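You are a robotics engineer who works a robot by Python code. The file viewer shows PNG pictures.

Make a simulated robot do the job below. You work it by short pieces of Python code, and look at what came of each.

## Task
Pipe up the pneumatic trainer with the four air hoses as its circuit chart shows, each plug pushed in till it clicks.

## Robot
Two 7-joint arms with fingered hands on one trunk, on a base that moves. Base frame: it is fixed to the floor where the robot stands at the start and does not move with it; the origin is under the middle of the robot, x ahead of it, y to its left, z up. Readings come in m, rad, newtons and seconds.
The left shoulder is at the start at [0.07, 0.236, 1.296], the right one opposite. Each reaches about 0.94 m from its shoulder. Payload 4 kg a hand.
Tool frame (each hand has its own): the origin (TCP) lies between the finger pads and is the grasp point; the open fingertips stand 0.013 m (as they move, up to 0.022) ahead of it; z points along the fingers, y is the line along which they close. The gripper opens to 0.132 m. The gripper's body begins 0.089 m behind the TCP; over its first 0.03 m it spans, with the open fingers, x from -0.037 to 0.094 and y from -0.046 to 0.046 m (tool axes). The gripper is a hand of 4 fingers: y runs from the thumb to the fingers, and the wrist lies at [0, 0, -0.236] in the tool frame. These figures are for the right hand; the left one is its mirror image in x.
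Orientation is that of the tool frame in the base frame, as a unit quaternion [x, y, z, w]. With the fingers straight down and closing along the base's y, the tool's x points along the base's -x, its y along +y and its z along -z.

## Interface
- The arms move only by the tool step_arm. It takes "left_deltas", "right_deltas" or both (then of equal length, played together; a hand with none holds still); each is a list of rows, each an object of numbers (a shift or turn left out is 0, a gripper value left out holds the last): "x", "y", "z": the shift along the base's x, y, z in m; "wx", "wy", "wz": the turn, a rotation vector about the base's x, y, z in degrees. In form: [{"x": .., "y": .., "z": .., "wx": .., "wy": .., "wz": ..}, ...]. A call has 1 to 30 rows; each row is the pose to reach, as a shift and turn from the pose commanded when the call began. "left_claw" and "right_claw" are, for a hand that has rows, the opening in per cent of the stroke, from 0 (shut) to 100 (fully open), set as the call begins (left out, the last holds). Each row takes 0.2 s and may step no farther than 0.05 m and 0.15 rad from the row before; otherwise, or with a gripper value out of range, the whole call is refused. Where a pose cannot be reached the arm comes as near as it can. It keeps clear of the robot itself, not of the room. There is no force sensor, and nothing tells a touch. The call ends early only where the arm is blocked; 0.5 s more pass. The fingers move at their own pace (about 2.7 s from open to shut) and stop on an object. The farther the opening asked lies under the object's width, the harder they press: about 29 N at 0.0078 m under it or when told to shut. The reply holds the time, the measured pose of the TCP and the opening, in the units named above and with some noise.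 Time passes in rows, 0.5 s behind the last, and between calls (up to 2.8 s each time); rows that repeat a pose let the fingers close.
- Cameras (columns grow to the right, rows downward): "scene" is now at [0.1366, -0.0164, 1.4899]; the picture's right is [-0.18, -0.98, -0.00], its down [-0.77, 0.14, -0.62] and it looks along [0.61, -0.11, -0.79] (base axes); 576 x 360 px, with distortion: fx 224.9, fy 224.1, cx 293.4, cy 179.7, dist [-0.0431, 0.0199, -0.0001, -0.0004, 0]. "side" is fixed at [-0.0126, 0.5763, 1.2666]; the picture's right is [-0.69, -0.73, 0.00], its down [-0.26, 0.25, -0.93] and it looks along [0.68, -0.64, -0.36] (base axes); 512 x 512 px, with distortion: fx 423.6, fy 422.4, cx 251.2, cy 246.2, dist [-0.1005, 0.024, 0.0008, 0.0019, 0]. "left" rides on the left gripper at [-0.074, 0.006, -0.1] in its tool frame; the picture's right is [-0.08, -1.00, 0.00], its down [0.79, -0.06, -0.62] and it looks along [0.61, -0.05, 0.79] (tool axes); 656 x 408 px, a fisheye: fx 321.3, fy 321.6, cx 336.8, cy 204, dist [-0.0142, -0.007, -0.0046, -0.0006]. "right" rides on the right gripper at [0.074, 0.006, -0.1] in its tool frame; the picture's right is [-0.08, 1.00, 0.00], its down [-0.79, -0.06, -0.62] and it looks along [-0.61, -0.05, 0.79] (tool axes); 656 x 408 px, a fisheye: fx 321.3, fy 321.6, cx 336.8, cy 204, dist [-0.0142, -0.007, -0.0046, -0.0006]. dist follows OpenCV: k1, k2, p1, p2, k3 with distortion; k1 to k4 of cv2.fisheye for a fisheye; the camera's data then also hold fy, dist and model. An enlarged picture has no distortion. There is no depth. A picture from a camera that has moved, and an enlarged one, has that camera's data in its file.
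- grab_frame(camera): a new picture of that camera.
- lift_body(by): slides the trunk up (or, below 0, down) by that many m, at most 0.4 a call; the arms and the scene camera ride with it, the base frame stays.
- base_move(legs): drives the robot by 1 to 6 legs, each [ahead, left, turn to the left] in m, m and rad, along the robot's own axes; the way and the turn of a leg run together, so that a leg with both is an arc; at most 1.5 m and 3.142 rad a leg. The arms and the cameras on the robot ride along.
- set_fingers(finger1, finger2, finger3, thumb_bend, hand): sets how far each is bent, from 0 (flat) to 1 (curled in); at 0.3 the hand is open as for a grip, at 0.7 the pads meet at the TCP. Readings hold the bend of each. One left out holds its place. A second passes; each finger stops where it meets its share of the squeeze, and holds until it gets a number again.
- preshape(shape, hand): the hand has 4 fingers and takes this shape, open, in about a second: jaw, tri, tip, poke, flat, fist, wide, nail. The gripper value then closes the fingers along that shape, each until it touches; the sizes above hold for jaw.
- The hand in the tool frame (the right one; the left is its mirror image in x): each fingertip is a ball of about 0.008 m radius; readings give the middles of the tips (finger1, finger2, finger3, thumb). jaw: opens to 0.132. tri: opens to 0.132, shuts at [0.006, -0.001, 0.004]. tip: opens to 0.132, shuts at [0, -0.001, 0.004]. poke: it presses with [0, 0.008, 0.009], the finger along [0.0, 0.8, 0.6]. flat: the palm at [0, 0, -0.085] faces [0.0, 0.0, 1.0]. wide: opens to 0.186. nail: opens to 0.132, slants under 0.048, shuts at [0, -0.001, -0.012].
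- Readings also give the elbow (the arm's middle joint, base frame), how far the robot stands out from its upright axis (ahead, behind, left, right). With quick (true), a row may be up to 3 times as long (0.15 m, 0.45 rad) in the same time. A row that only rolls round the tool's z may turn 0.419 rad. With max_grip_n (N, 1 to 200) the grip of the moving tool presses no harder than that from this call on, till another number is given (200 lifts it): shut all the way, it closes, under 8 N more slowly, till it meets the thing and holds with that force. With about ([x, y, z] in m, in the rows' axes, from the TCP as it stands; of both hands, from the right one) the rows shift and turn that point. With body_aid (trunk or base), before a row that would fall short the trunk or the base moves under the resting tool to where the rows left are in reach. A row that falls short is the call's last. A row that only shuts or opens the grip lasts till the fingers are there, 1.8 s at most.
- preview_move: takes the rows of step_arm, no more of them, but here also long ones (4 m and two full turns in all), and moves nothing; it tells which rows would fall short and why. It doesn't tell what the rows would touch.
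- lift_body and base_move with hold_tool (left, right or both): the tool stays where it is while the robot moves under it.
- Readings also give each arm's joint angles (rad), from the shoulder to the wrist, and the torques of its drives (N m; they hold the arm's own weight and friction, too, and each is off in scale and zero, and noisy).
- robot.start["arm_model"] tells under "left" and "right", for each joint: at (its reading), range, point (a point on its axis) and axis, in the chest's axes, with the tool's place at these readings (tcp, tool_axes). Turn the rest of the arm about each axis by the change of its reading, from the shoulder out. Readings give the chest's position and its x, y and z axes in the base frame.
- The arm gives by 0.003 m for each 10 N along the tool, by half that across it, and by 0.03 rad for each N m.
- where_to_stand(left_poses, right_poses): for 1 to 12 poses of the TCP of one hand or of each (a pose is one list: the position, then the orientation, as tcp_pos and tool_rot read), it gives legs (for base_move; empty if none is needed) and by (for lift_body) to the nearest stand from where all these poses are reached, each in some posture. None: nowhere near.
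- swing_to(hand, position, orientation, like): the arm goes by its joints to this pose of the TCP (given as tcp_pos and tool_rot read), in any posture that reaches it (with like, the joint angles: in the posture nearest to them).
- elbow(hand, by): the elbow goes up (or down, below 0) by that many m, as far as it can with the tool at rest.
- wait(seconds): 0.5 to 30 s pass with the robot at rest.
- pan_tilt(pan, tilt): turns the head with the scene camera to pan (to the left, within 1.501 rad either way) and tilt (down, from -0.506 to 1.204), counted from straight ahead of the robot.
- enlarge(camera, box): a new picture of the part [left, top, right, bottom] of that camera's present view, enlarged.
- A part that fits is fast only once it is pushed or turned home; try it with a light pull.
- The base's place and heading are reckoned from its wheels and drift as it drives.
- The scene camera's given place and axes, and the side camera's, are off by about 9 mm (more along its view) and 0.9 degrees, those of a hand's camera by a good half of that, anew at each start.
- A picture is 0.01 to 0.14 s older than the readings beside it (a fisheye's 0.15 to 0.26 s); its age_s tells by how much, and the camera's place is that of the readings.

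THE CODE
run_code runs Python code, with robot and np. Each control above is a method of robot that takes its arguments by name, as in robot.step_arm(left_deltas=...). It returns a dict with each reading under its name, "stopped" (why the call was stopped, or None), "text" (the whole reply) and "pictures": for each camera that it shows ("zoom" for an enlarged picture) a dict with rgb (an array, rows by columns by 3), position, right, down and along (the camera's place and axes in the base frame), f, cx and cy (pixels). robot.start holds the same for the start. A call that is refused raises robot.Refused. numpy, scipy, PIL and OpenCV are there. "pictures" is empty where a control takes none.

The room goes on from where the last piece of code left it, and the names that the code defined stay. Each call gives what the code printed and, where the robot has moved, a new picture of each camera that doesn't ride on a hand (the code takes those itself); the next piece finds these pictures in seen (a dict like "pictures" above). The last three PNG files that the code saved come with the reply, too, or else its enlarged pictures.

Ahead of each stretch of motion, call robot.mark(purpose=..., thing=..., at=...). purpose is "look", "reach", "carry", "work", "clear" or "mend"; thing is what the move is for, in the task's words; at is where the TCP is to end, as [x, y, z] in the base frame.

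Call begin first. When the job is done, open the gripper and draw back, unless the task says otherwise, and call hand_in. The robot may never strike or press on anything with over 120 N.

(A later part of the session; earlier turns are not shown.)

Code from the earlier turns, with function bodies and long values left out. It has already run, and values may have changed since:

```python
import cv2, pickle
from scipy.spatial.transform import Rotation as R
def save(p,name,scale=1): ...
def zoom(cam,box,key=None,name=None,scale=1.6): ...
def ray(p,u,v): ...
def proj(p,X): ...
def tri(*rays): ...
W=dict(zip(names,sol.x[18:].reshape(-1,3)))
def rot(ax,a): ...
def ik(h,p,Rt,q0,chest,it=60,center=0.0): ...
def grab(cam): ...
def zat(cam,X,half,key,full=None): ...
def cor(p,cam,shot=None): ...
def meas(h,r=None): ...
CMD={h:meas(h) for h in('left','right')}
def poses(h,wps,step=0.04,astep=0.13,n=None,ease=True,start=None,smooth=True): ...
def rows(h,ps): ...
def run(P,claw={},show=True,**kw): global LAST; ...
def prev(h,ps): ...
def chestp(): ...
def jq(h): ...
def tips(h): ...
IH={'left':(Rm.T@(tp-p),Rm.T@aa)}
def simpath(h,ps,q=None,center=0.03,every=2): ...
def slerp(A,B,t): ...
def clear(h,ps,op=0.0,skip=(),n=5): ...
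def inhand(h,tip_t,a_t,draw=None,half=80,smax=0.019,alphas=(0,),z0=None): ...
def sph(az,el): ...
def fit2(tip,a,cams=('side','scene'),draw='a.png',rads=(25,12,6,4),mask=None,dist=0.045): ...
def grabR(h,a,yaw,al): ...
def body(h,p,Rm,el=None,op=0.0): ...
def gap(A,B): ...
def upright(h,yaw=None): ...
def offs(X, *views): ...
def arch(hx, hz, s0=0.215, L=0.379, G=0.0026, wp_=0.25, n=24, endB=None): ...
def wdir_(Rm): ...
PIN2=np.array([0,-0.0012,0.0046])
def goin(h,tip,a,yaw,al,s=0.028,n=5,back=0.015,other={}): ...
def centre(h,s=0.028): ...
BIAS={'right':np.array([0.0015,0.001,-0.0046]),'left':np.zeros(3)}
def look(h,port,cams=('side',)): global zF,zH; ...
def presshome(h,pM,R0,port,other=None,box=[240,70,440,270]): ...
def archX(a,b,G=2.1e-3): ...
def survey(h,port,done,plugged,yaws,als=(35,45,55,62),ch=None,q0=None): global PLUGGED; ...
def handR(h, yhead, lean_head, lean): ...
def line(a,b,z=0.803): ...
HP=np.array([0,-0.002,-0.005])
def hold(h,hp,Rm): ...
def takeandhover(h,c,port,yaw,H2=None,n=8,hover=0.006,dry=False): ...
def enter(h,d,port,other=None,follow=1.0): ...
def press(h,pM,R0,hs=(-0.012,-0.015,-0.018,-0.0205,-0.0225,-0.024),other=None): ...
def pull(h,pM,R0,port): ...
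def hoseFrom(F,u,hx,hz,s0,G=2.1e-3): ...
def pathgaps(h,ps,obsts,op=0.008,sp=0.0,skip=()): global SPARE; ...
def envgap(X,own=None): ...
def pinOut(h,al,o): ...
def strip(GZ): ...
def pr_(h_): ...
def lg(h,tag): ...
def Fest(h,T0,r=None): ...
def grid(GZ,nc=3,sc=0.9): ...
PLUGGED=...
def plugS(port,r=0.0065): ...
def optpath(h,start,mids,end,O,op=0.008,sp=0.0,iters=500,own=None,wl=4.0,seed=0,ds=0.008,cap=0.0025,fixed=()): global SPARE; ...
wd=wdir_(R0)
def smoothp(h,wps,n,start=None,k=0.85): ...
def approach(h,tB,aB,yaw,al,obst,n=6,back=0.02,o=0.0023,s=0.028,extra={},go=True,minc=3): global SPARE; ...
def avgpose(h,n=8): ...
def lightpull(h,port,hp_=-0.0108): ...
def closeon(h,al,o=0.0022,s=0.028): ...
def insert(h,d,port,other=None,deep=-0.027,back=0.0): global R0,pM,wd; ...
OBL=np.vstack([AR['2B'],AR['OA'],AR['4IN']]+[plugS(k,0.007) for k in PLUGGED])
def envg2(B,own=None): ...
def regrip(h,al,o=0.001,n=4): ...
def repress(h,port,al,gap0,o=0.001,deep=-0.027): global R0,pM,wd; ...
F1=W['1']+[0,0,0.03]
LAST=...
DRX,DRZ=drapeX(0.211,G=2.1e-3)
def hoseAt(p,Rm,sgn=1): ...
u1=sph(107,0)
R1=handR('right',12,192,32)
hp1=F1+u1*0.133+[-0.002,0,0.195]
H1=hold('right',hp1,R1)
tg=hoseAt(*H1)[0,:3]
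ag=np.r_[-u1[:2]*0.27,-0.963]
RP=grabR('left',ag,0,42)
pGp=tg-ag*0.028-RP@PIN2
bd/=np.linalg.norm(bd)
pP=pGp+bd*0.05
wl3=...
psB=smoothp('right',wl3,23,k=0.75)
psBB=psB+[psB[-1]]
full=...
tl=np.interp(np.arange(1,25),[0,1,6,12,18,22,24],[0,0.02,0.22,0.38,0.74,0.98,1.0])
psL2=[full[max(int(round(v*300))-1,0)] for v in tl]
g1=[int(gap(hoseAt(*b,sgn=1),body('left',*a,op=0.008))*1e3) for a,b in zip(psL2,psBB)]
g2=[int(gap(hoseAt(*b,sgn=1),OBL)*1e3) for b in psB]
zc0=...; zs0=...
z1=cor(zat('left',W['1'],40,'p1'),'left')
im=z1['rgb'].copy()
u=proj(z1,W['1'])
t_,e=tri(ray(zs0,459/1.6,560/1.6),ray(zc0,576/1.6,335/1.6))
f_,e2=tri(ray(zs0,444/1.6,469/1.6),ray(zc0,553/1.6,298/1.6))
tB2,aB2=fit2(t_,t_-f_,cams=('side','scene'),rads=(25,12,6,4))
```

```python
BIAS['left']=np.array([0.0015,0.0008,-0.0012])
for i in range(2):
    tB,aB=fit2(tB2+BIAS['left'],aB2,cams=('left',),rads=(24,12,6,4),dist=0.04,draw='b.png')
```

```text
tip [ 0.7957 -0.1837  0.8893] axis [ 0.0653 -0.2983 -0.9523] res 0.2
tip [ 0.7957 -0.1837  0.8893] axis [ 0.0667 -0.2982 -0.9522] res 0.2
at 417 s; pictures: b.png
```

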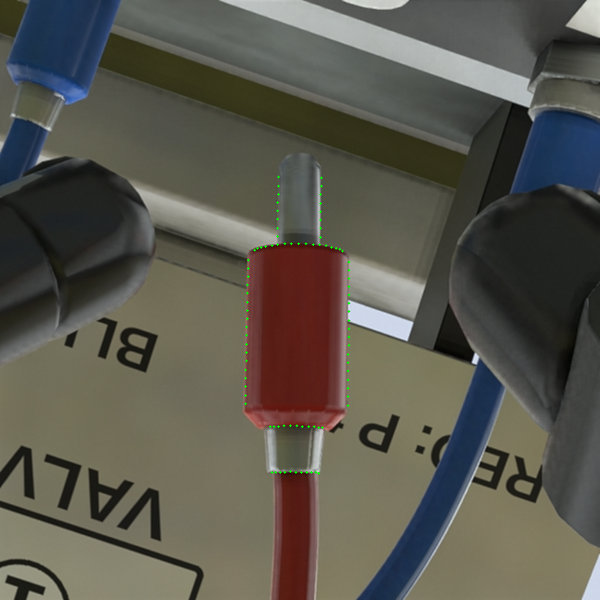

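```python
robot.mark(purpose='reach',thing='red hose, plug for port 1',at=[float(v) for v in tB-aB*0.028])
aB=(aB+aB2)/2;aB/=np.linalg.norm(aB)
c_=approach('left',tB,aB,0,42,{'blue':OBL,'right':body('right',*CMD['right'],np.array(LAST['right_elbow']))},n=6,o=0.001)
```

```text
blue [62, 53, 44, 35, 25, 21]
right [58, 52, 48, 40, 32, 28]
plug [34, 26, 19, 13, 9, 8]
left clear: [('port4', 19, 'th', 5), ('port2', 35, 'f2', 5), ('port1', 43, 'th', 4), ('valve', 48, 'th', 1), ('board', 80, 'th', 0)]
left tcp [ 0.7907 -0.1756  0.9183] err mm [ 0.9 -0.1 -1. ] rot err [0.18 0.03 0.16] w 0.0299 
  q [1.056, 0.347, -1.902, 1.567, -0.098, -0.974, 0.621] elbow [0.5529, 0.1769, 1.2589] 
  tq [16.49, -1.65, 7.63, 3.27, 1.11, -0.19, 0.0] chest [0.2003, -0.1484, 1.4348]
left tip(tool) [-0.0186  0.0005  0.0272] axis [-0.6801  0.0153  0.7329] alpha 42.9 pinch s 0.0295 off [0.0015 0.0012 0.0014] 0.002 gap 0.046 score 45.5 | base [ 0.797  -0.1853  0.8875] [ 0.043  -0.3007 -0.9528]
corr [-0.2833  0.891   1.3721]
at 419 s; pictures: scene, side, a.png
```

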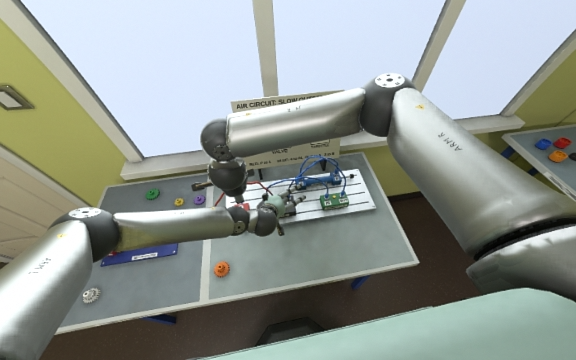

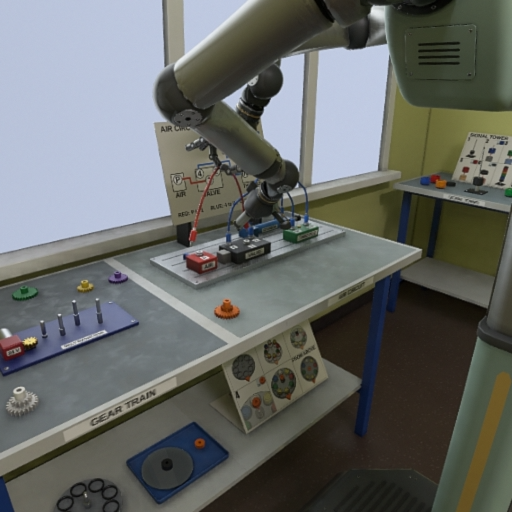

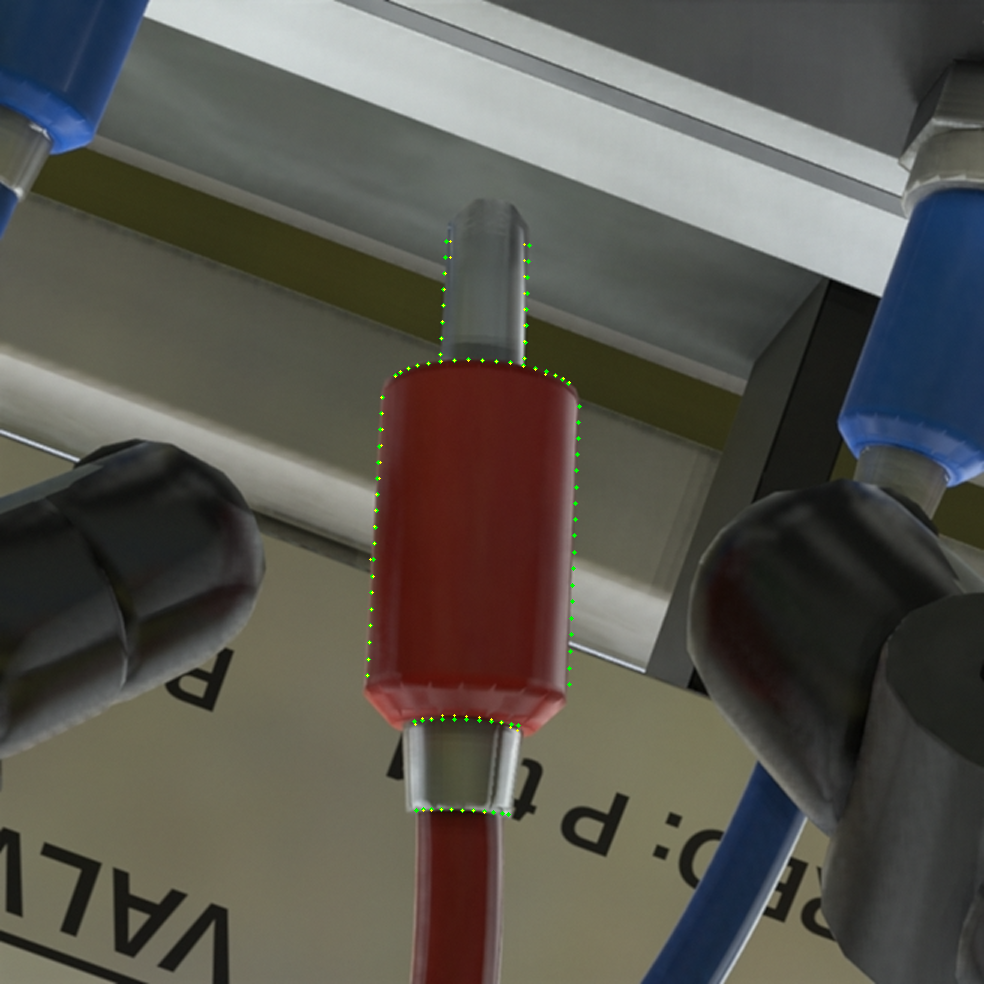

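```python
def closeon(h,al,o=0.0022,s=0.028,**kw):
    r_=inhand(h,*IH[h],smax=1);tt=(r_[0]+IH[h][0])/2;at=r_[1]
    c_=tt-at*s-pinOut(h,al,o);print(c_*1e3)
    p0,R0=CMD[h];pc_=p0+R0@c_
    run({h:[(pc_,R0)]*5},{h:0},**kw);tips(h)
    IH[h]=inhand(h,tt-c_,at,draw='a.png',alphas=(0,4,-4))
closeon('left',42,o=0.0007,max_grip_n=200);print(LAST['right_gripper_width']);print(LAST['text'][-600:])
```

```text
left tip(tool) [-0.0187  0.0005  0.027 ] axis [-0.6836  0.0147  0.7297] alpha 43.1 pinch s 0.0295 off [0.0014 0.0011 0.0013] 0.002 gap 0.046 score 46.5 | base [ 0.7967 -0.1853  0.8875] [ 0.0383 -0.3002 -0.9531]
[-0.0326  0.889   1.5828]
left tcp [ 0.7906 -0.1766  0.918 ] err mm [-0.3  0.1 -0.5] rot err [0.24 0.05 0.3 ] w 0.0096 
  q [1.054, 0.342, -1.902, 1.562, -0.096, -0.972, 0.621] elbow [0.5517, 0.1762, 1.2576] 
  tq [16.57, -1.4, 7.65, 3.71, 1.08, -0.18, -0.03] chest [0.2002, -0.1484, 1.4348]
tool [[-0.0232, 0.0969, -0.0081], [0.0001, 0.0114, 0.0049], [0.0231, 0.0977, -0.008], [0.0007, -0.0139, 0.0031]] [0.06, 0.69, 0.06, 0.66]
base [[0.769, -0.2727, 0.9353], [0.7942, -0.1885, 0.918], [0.8017, -0.2639, 0.967], [0.7932, -0.1637, 0.9124]]
left tip(tool) [-0.0182 -0.0015  0.0249] axis [-0.6429 -0.0263  0.7655] alpha 40.0 pinch s 0.0277 off [-0.0004  0.0005 -0.0003] 0.0005 gap 0.0253 score 36.0 | base [ 0.7955 -0.1838  0.8884] [ 0.0925 -0.2584 -0.9616]
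0.0
 0.0074, -0.01], [-0.0233, 0.0818, 0.0025], [0.0004, -0.0108, -0.0115]]
right_joint angles: [1.527, 0.044, -1.742, 1.627, -1.278, -0.602, 2.902]
right_joint torques: [19.87, 0.13, 9.1, 1.16, 0.19, -0.8, -0.17]
right_elbow: [0.6147, -0.3696, 1.4138]
left joints allow a turn about the tool's z of: [0.0, -3.84]
trunk travel left (down, up): [-0.914, 0.026]
robot x, y, heading: [0.1956, -0.1487, 0.002]
stands out: [0.653, 0.288, 0.401, 0.298]
chest position: [0.2002, -0.1484, 1.4348]
chest axes: [[1.0, -0.0005, -0.0039], [0.0005, 1.0, -0.0005], [0.0039, 0.0005, 1.0]]
head pan, tilt: [-0.18, 0.901]
at 420 s; pictures: scene, side, a.png
```

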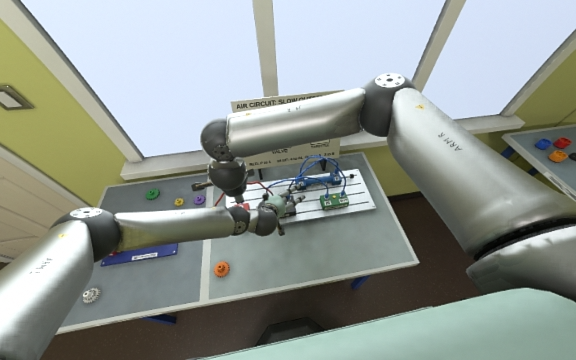

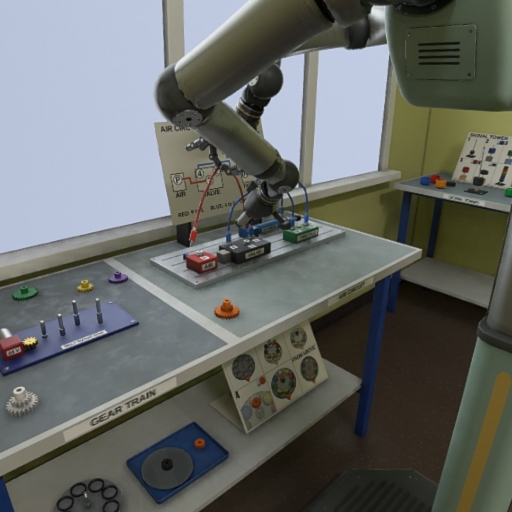

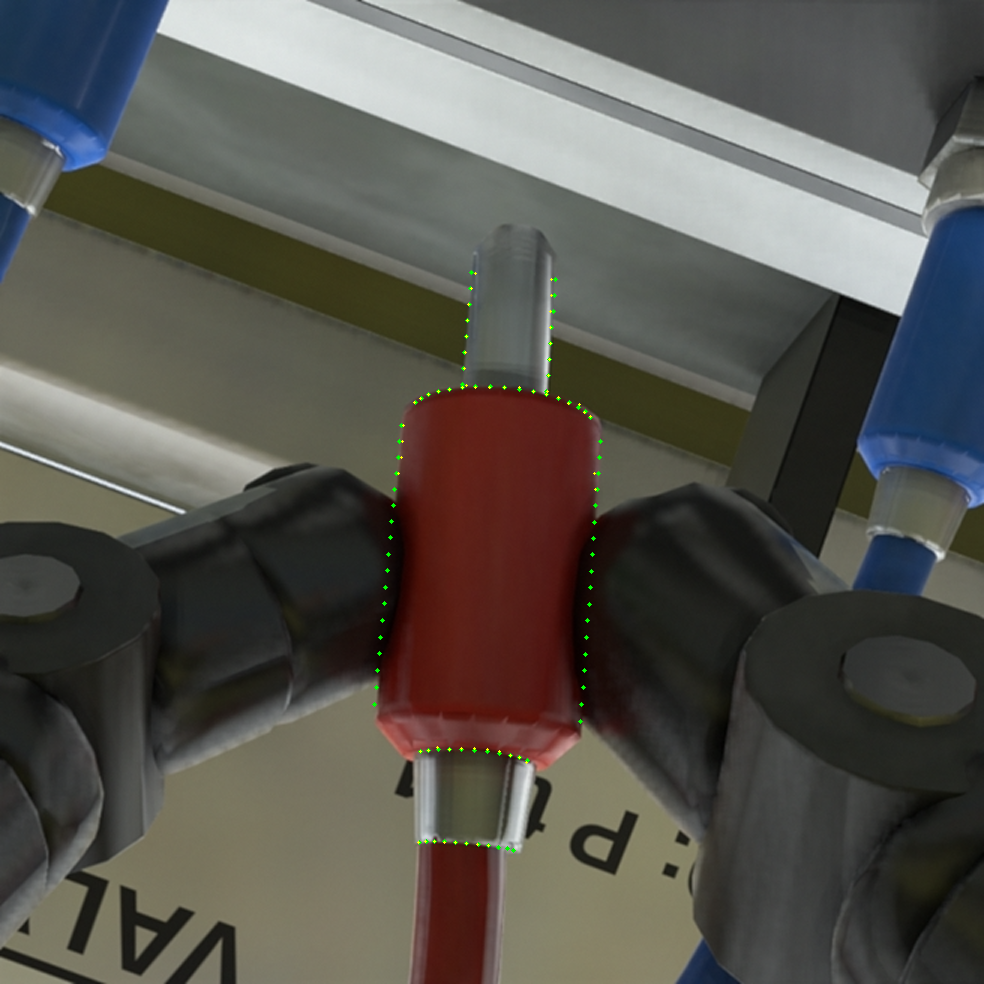

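```python
r_=inhand('left',*IH['left'],alphas=(0,4,-4));IH['left']=((r_[0]+IH['left'][0])/2,(r_[1]+IH['left'][1])/np.linalg.norm(r_[1]+IH['left'][1]))
H2=hold('right',F1+sph(104,0)*0.103+[0,0,0.189],R1)
RI=upright('left',0);pI=W['1']+BIAS['left']+[0,0,0.006]-RI@IH['left'][0]
psL=poses('left',[(pI+[0,0,0.009],slerp(CMD['left'][1],RI,0.75)),(pI,RI)],n=7);psR=poses('right',[H2],n=7)
pathgaps('left',psL,{'blue':OBL},op=0,sp=0.5);hg=[int(gap(body('right',*a),body('left',*b))*1e3) for a,b in zip(psR,psL)];print(hg)
t_=robot.preview_move(right_deltas=rows('right',psR),left_deltas=rows('left',psL))['text'];print(t_[:60])
if t_.startswith('every') and min(hg)>15:
    robot.mark(purpose='carry',thing='red hose, plug for port 1',at=[float(v) for v in pI])
    run({'left':psL+[psL[-1]],'right':psR});tips('left')
    look('left','1',('side',))
    p_,R_=meas('left');dp=W['1']+BIAS['left']-p_-R_@IH['left'][0];print('predicted port-tip',dp*1e3)
```

```text
left tip(tool) [-0.0182 -0.0014  0.0249] axis [-0.6454 -0.0253  0.7634] alpha 40.2 pinch s 0.0278 off [-0.0003  0.0005 -0.0002] 0.0004 gap 0.0253 score 37.5 | base [ 0.7955 -0.1839  0.8884] [ 0.0893 -0.2594 -0.9616]
blue [21, 21, 21, 21, 21, 21, 20]
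left clear: [('port4', 13, 'th', 6), ('port2', 16, 'f2', 6), ('port1', 23, 'th', 6), ('valve', 34, 'th', 6), ('board', 66, 'f1', 6)]
[29, 30, 32, 35, 37, 39, 40]
every row is in reach
left fingertips at the last pose, as n
left tcp [ 0.7973 -0.1848  0.8994] err mm [0.1 0.6 1.6] rot err [-0.01 -0.01  0.07] w 0.0098 
  q [0.81, 0.227, -1.499, 1.389, -0.297, -1.133, 0.22] elbow [0.5179, 0.1319, 1.1995] 
  tq [16.06, -2.81, 6.63, 6.03, 0.93, -0.04, 0.03] chest [0.2002, -0.1488, 1.4347]
right tcp [ 0.7781 -0.0852  1.0774] err mm [ 0.9 -0.5 -0.6] rot err [-0.29  0.02 -0.09] w 0.0 
  q [1.52, 0.122, -1.751, 1.644, -1.225, -0.604, 2.827] elbow [0.6132, -0.3958, 1.4123] 
  tq [20.59, -0.77, 9.26, 1.62, 0.3, -0.73, -0.15] chest [0.2002, -0.1488, 1.4347]
tool [[-0.0234, 0.0792, 0.0031], [0.0001, 0.0114, 0.0049], [0.0229, 0.0773, 0.0037], [-0.0001, -0.014, 0.002]] [0.25, 0.69, 0.26, 0.66]
base [[0.7815, -0.2644, 0.884], [0.8005, -0.1963, 0.896], [0.8173, -0.2617, 0.9133], [0.7985, -0.1708, 0.8974]]
left tip(tool) [-0.0185 -0.0015  0.0246] axis [-0.677  -0.0351  0.7351] alpha 42.6 pinch s 0.0281 off [0.0005 0.0008 0.0005] 0.0008 gap 0.0254 score 38.5 | base [ 0.7991 -0.1841  0.8686] [-0.0438  0.0091 -0.999 ]
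predicted port-tip [ 0.2839 -0.6867 -7.6721]
at 424 s; pictures: scene, side, a.png, b.png
```

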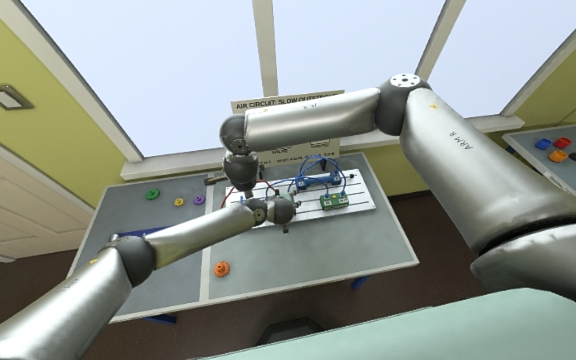

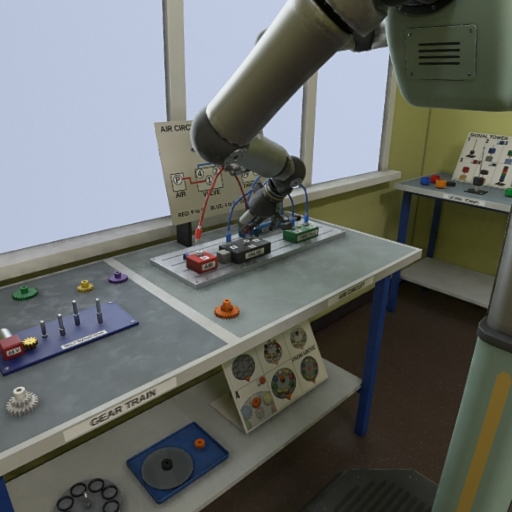

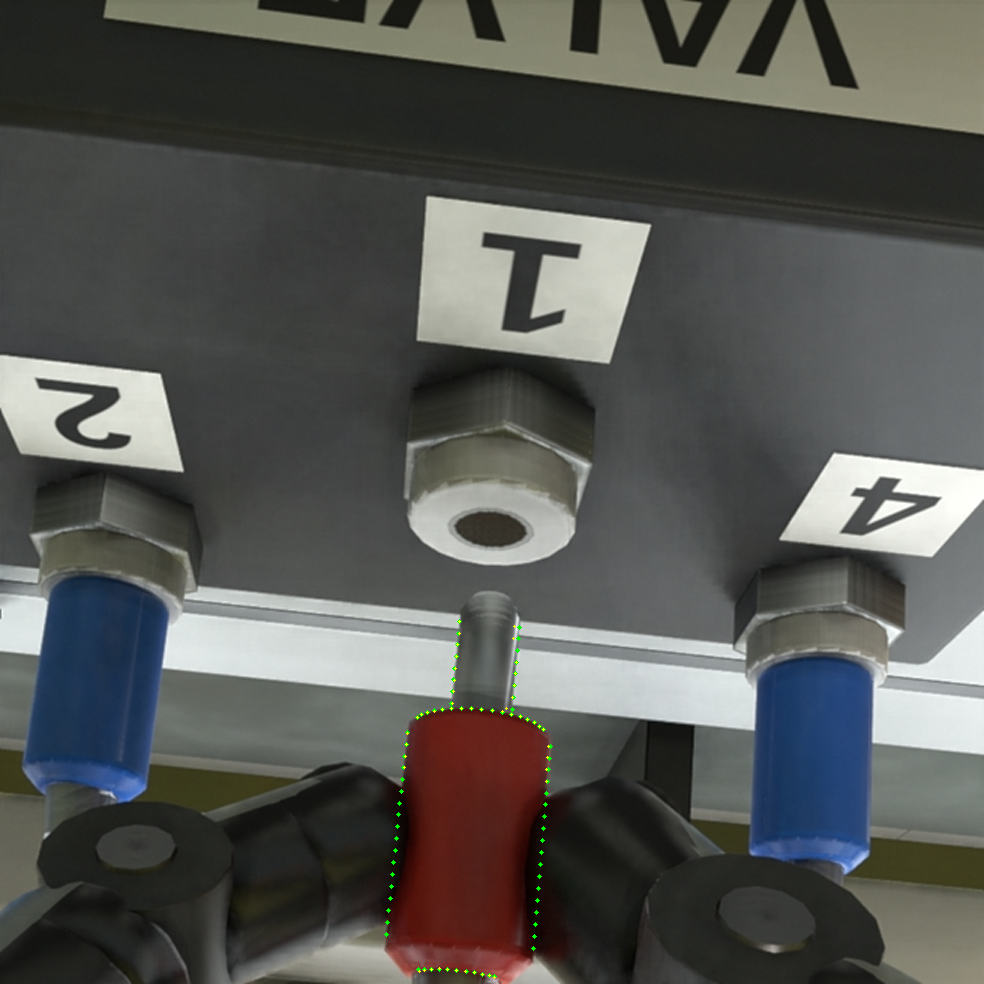

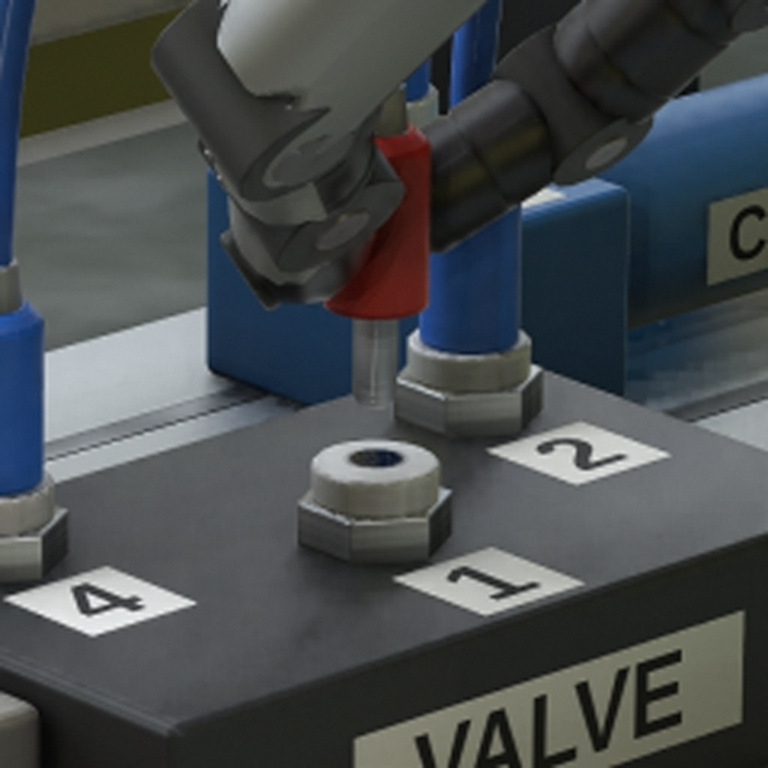

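```python
d=offs(W['1']+[0,0,0.005],(cor(zH,'left'),(491,602),(490,528),1.5),(zF['side'],(375,404),(376,458),1.5))
d=(d+dp)/2;print(d)
insert('left',d,'1','right',deep=-0.026,back=0.0)
```

```text
port-tip mm [ 0.38 -0.69 -7.97] res 0.0001
[ 0.0003 -0.0007 -0.0078]
in z 0.8832 err [1.1 0.  0.3] tq [13.67, -4.12, 5.65, 4.49, 0.56, 0.23, 0.03] ch [0.1997, -0.1488, 1.4347] w 0.0099
left tip(tool) [-0.0185 -0.0016  0.024 ] axis [-0.6731 -0.0358  0.7387] alpha 42.3 pinch s 0.0276 off [0.0001 0.0007 0.0001] 0.0002 gap 0.0254 score 40.5 | base [ 0.8    -0.1853  0.8529] [-0.0367  0.0072 -0.9993]
press z 0.8746 err [ 2.9 -0.7 10.7] tq [5.5, -2.28, 0.5, 1.94, -1.42, 1.35, 0.02] ch [0.1983, -0.149, 1.4346] w 0.0109
at 429 s; pictures: scene, side, a.png
```

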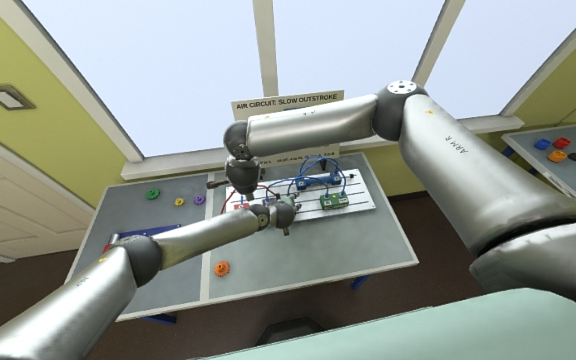

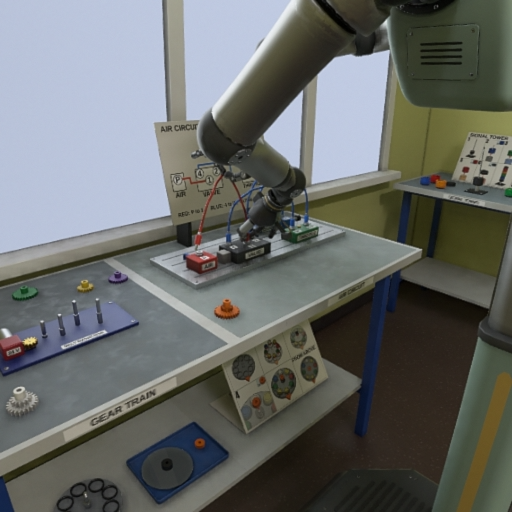

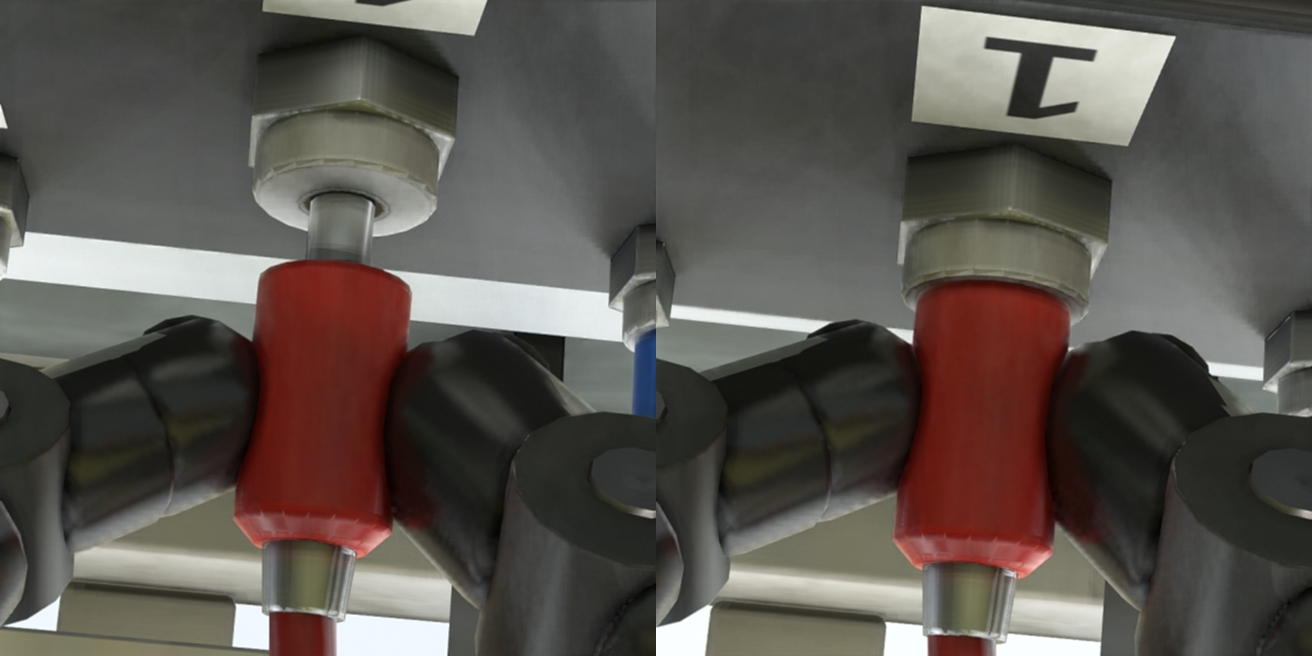

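```python
z0=zoom('left',[300,125,390,215]);z1=lightpull('left','1',-0.0112);z1=zoom('left',[300,125,390,215]);grid([z0,z1],2,1.0);PLUGGED.add('1')
zs0=cor(zoom('side',[170,190,260,280]),'side');zc0=cor(zoom('scene',[205,170,285,235]),'scene')
save(zs0,'b.png',1.6);save(zc0,'c.png',1.6)
hp=meas('right')[0]+meas('right')[1]@HP;v=hp-F1;print(v,np.linalg.norm(v[:2]),np.degrees(np.arctan2(v[1],v[0])))
Hs,tm,am=hoseFrom(F1,sph(105,0),np.linalg.norm(v[:2]),v[2],0.211);print(tm,am,proj(zs0,tm)*1.6,proj(zc0,tm)*1.6)
```

```text
pull z 0.876 err [ 0.7 -0.4 -2.7] tq [19.87, -4.64, 8.43, 6.56, 1.86, -0.42, 0.0] ch [0.2018, -0.149, 1.4329] w 0.0108
[-0.0237  0.0995  0.173 ] 0.10228934605596467 103.39256091096345
[0.7378 0.0386 0.9148] [-0.1033  0.3857 -0.9168] [223.184  523.5473] [219.8115 456.1828]
at 431 s; pictures: scene, side, a.png, b.png, c.png
```

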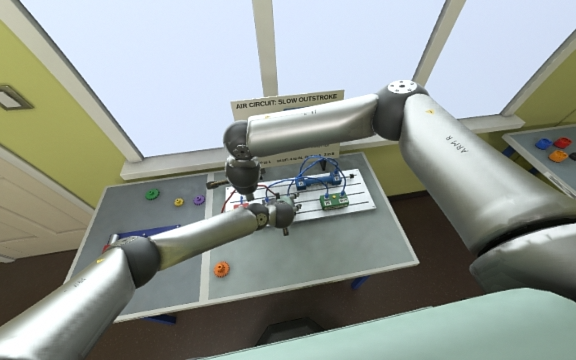

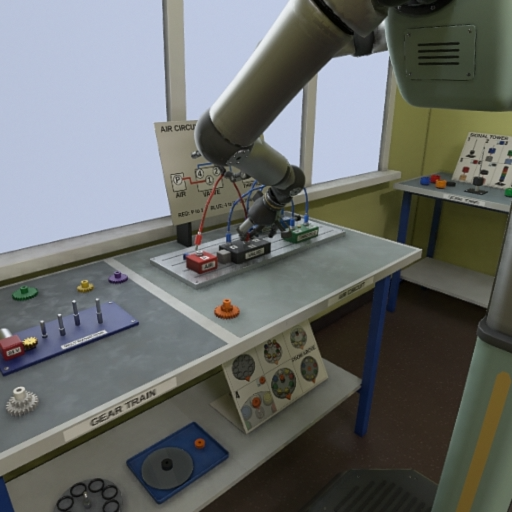

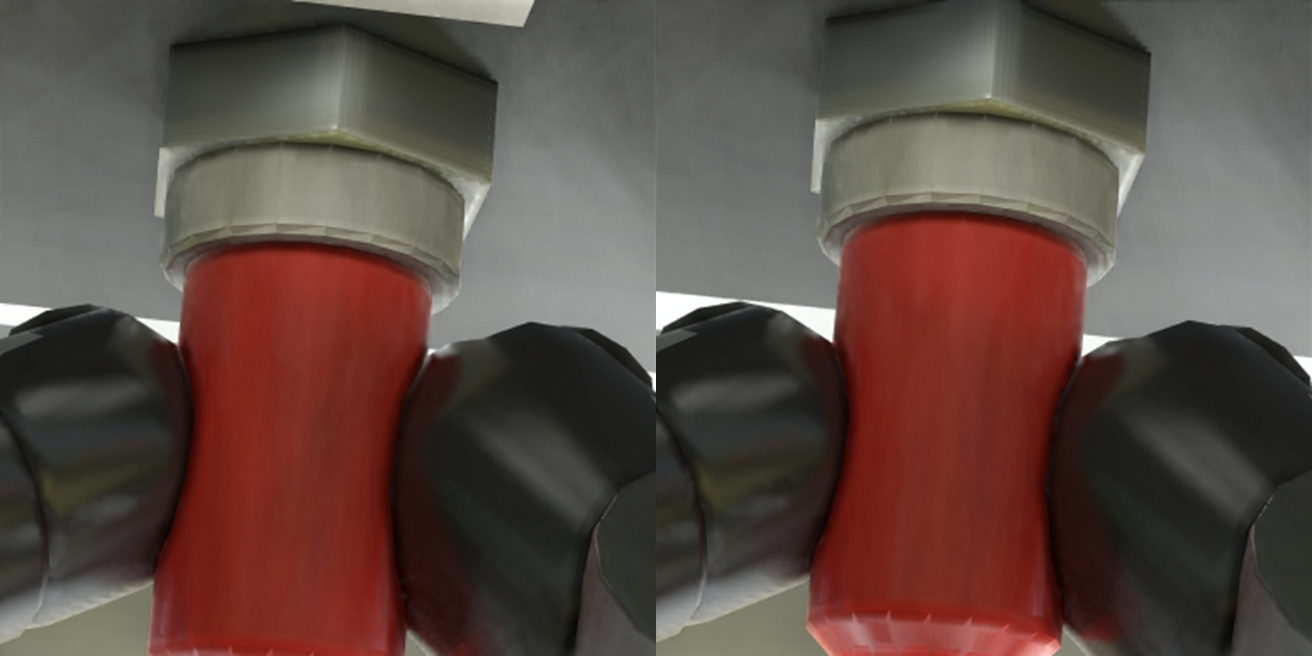

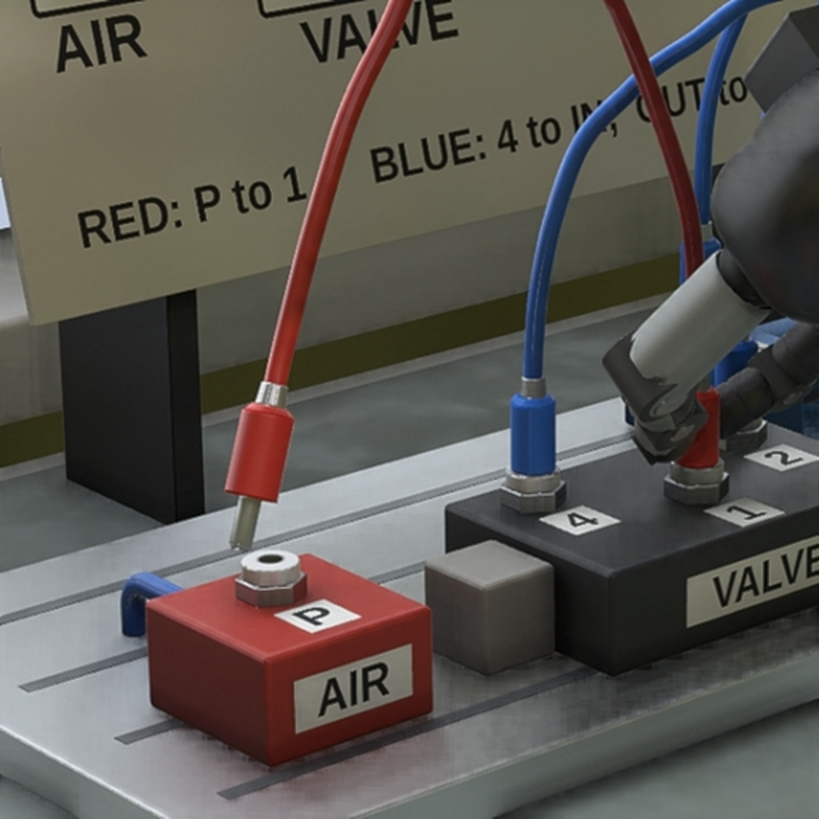

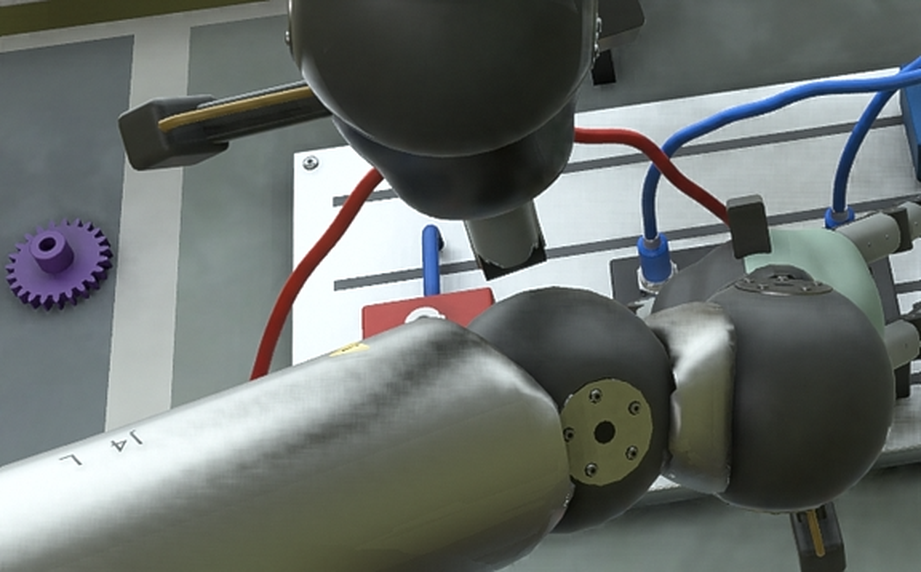

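```python
o,dd=ray(zs0,239/1.6,550/1.6);ss=np.linspace(0.8,1.1,600);cand=o+np.outer(ss,dd);hd=np.degrees(np.arctan2(*(cand-hp)[:,1::-1].T));i_=np.argmin(np.abs(hd-109));t_=cand[i_];print(t_,np.linalg.norm((t_-hp)[:2]),t_[2]-hp[2]);dT=np.array([np.linalg.norm((t_-hp)[:2])-np.linalg.norm((tm-hp)[:2]),t_[2]-tm[2]]);print(dT)
for yh,hd,hx,hz in ((0,86,0.075,0.170),(-2,85,0.068,0.170),(-5,85,0.068,0.170),(-5,83,0.09,0.158)):
    Rh=handR('right',yh,180+yh,32);hpp=F1+sph(hd,0)*hx+[0,0,hz];Hh_=hold('right',hpp,Rh)
    q,e,m,el=ik('right',*Hh_,jq('right'),chestp(),center=0.1)
    Hs,tm_,am_=hoseFrom(F1,sph(hd,0),hx,hz,0.211);r2=np.linalg.norm((tm_-hpp)[:2])+dT[0];u2=sph(yh+95,0);tp=np.r_[(hpp+u2*r2)[:2],tm_[2]+dT[1]];ap=np.r_[u2[:2]*0.36,-0.933]
    Br=body('right',*Hh_,el);print(yh,hd,hx,hz,q.round(2),round(m,2),'tip',tp.round(3),'R-blue',round(gap(Br,OBL)*1e3),'hose-blue',round(gap(Hs,OBL)*1e3))
    out=[]
    for yaw,al in ((40,48),(50,48),(50,55),(60,55),(60,62),(75,55)):
        RG_=grabR('left',ap,yaw,al);pG_=tp-ap*0.028-RG_@PIN2
        q2,e2,m2,el2=ik('left',pG_,RG_,jq('left'),chestp(),center=0.15);SPARE=0;Bd=body('left',pG_,RG_,el2,op=0.008);SPARE=1.3
        out.append('%d/%d: R%d b%d e%d m%.2f'%(yaw,al,gap(Bd,Br)*1e3,gap(Bd,OBL)*1e3,envg2(Bd)*1e3,m2))
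    print('    ',' | '.join(out))
```

```text
[0.7311 0.0388 0.9095] 0.13210393614782043 -0.15566231299541178
[ 0.0022 -0.0053]
0 86 0.075 0.17 [ 1.29  0.12 -1.5   1.47 -1.39 -0.81  2.81] 0.07 tip [0.793 0.008 0.892] R-blue 87 hose-blue 18
     40/48: R55 b96 e50 m0.81 | 50/48: R52 b114 e53 m0.86 | 50/55: R64 b117 e53 m0.84 | 60/55: R64 b126 e56 m0.93 | 60/62: R78 b126 e56 m0.94 | 75/55: R68 b132 e56 m0.73
-2 85 0.068 0.17 [ 1.31  0.12 -1.52  1.47 -1.41 -0.8   2.86] 0.06 tip [ 0.798 -0.     0.891] R-blue 82 hose-blue 18
     40/48: R55 b88 e46 m0.82 | 50/48: R51 b106 e48 m0.87 | 50/55: R65 b109 e48 m0.85 | 60/55: R65 b117 e51 m0.94 | 60/62: R78 b117 e51 m0.95 | 75/55: R68 b123 e52 m0.74
-5 85 0.068 0.17 [ 1.32  0.1  -1.54  1.44 -1.43 -0.79  2.94] 0.03 tip [0.804 0.    0.891] R-blue 83 hose-blue 18
     40/48: R57 b84 e43 m0.83 | 50/48: R52 b101 e45 m0.88 | 50/55: R65 b105 e45 m0.87 | 60/55: R65 b115 e48 m0.95 | 60/62: R78 b115 e48 m0.97 | 75/55: R67 b121 e51 m0.76
-5 83 0.09 0.158 [ 1.21  0.04 -1.4   1.33 -1.44 -0.93  2.81] 0.02 tip [0.809 0.015 0.873] R-blue 89 hose-blue 18
     40/48: R55 b84 e27 m0.89 | 50/48: R49 b102 e30 m0.94 | 50/55: R69 b105 e30 m0.93 | 60/55: R68 b123 e34 m1.01 | 60/62: R80 b125 e34 m1.04 | 75/55: R69 b131 e38 m0.78
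at 431 s; pictures: none, as the robot has not moved
```

```python
R1b=handR('right',4,184,35);hpp=F1+sph(84,0)*0.070+[0,0,0.171];H3a=hold('right',hpp,R1b)
q,e,m,elR=ik('right',*H3a,jq('right'),chestp(),center=0.1);print(q.round(2),m)
Hs,tm_,am_=hoseFrom(F1,sph(84,0),0.070,0.171,0.211);r2=np.linalg.norm((tm_-hpp)[:2])+dT[0];u2=sph(99,0);tp=np.r_[(hpp+u2*r2)[:2],tm_[2]+dT[1]];ap=np.r_[u2[:2]*0.36,-0.933];print(tp)
k_=np.argmin(np.linalg.norm(Hs[:,:3]-hpp,axis=1));Hs[k_:,:3]=hpp+(Hs[k_:,:3]-hpp)@rot([0,0,1],np.radians(15)).T
RG_=grabR('left',ap,50,52);pG_=tp-ap*0.028-RG_@PIN2;bd=-RG_[:,2]+ap*(RG_[:,2]@ap);bd/=np.linalg.norm(bd)
p1n=pr_(-0.0143)[0];R0=CMD['left'][1]
wL=[(p1n+wd*0.028+[0,0,0.008],R0),(np.array([0.735,-0.14,0.905]),slerp(R0,RG_,0.2)),(np.array([0.715,-0.03,0.925]),slerp(R0,RG_,0.7)),(pG_+bd*0.045,RG_)]
psL=poses('left',wL,start=(p1n,R0),n=14);psR=poses('right',[H3a],n=8)
OB={'blue':OBL,'red':Hs,'plug1':plugS('1',0.007),'right':body('right',*H3a,elR),'hang':np.c_[tp-np.outer(np.linspace(0.003,0.04,6),ap),np.full(6,0.007)]}
pathgaps('left',psL,OB,skip=('port1',))
SPARE=0;mg=min(min(gap(body('left',*a,op=0.008),O) for O in OB.values()) for a in psL[1:]);SPARE=1.3
t_=robot.preview_move(right_deltas=rows('right',psR+[psR[-1]]*6),left_deltas=rows('left',psL))['text'];print(t_[:60],mg,max(R.from_matrix(a[1]@b[1].T).magnitude() for a,b in zip(psL[1:],psL)))
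if t_.startswith('every') and mg>0.008:
    robot.mark(purpose='clear',thing='plug in port 1',at=[float(v) for v in wL[0][0]])
    run({'left':[(p1n,R0)]*4},{'left':22},show=False);print(LAST['left_gripper_width']);z1=zoom('left',[300,125,390,215])
    robot.mark(purpose='reach',thing='red hose, plug for P',at=[float(v) for v in pG_])
    run({'left':psL+[psL[-1]],'right':psR})
    save(np.hstack([z1['rgb'][60:468],grab('left')['rgb']]),'c.png',1.4)
    zs0=cor(zoom('side',[170,190,260,280]),'side');zc0=cor(zoom('scene',[205,170,285,235]),'scene')
    save(zs0,'a.png',1.6);save(zc0,'b.png',1.6)
```

```text
[ 1.2   0.18 -1.41  1.53 -1.36 -0.93  2.65] 0.10959519595161149
[0.7865 0.0018 0.8934]
blue [27, 46, 58, 70, 82, 92, 103, 115, 128, 141, 150, 155, 159, 160]
red [18, 27, 37, 51, 66, 62, 52, 46, 44, 45, 43, 39, 39, 41]
plug1 [10, 24, 35, 49, 65, 82, 99, 111, 125, 139, 151, 158, 164, 167]
right [46, 45, 36, 30, 29, 35, 46, 59, 70, 77, 74, 71, 68, 68]
hang [105, 108, 98, 85, 71, 58, 48, 42, 40, 39, 36, 31, 31, 34]
left clear: [('valve', 15, 'th', 0), ('port4', 21, 'th', 0), ('port2', 22, 'f2', 0), ('board', 50, 'th', 0), ('table', 65, 'th', 0)]
every row is in reach
left fingertips at the last pose, as n 0.024138239389595036 0.07833133867956435
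0.0306
left tcp [0.7574 0.0219 0.9362] err mm [ 2.  -1.8 -0.5] rot err [-0.24  0.07  0.08] w 0.0295 
  q [1.141, 0.922, -1.824, 1.819, -0.356, -0.447, -0.394] elbow [0.4738, 0.3453, 1.3285] 
  tq [14.68, 3.79, 8.09, 3.48, 1.08, 0.0, -0.02] chest [0.2008, -0.1483, 1.4347]
right tcp [ 0.8106 -0.1154  1.061 ] err mm [0.9 0.3 0.8] rot err [ 0.04  0.   -0.08] w 0.0 
  q [1.485, 0.15, -1.785, 1.583, -1.187, -0.686, 2.873] elbow [0.6125, -0.4052, 1.3983] 
  tq [20.39, -0.53, 8.85, 1.45, 0.18, -0.71, -0.18] chest [0.2008, -0.1483, 1.4347]
at 438 s; pictures: scene, side, c.png, a.png, b.png
```

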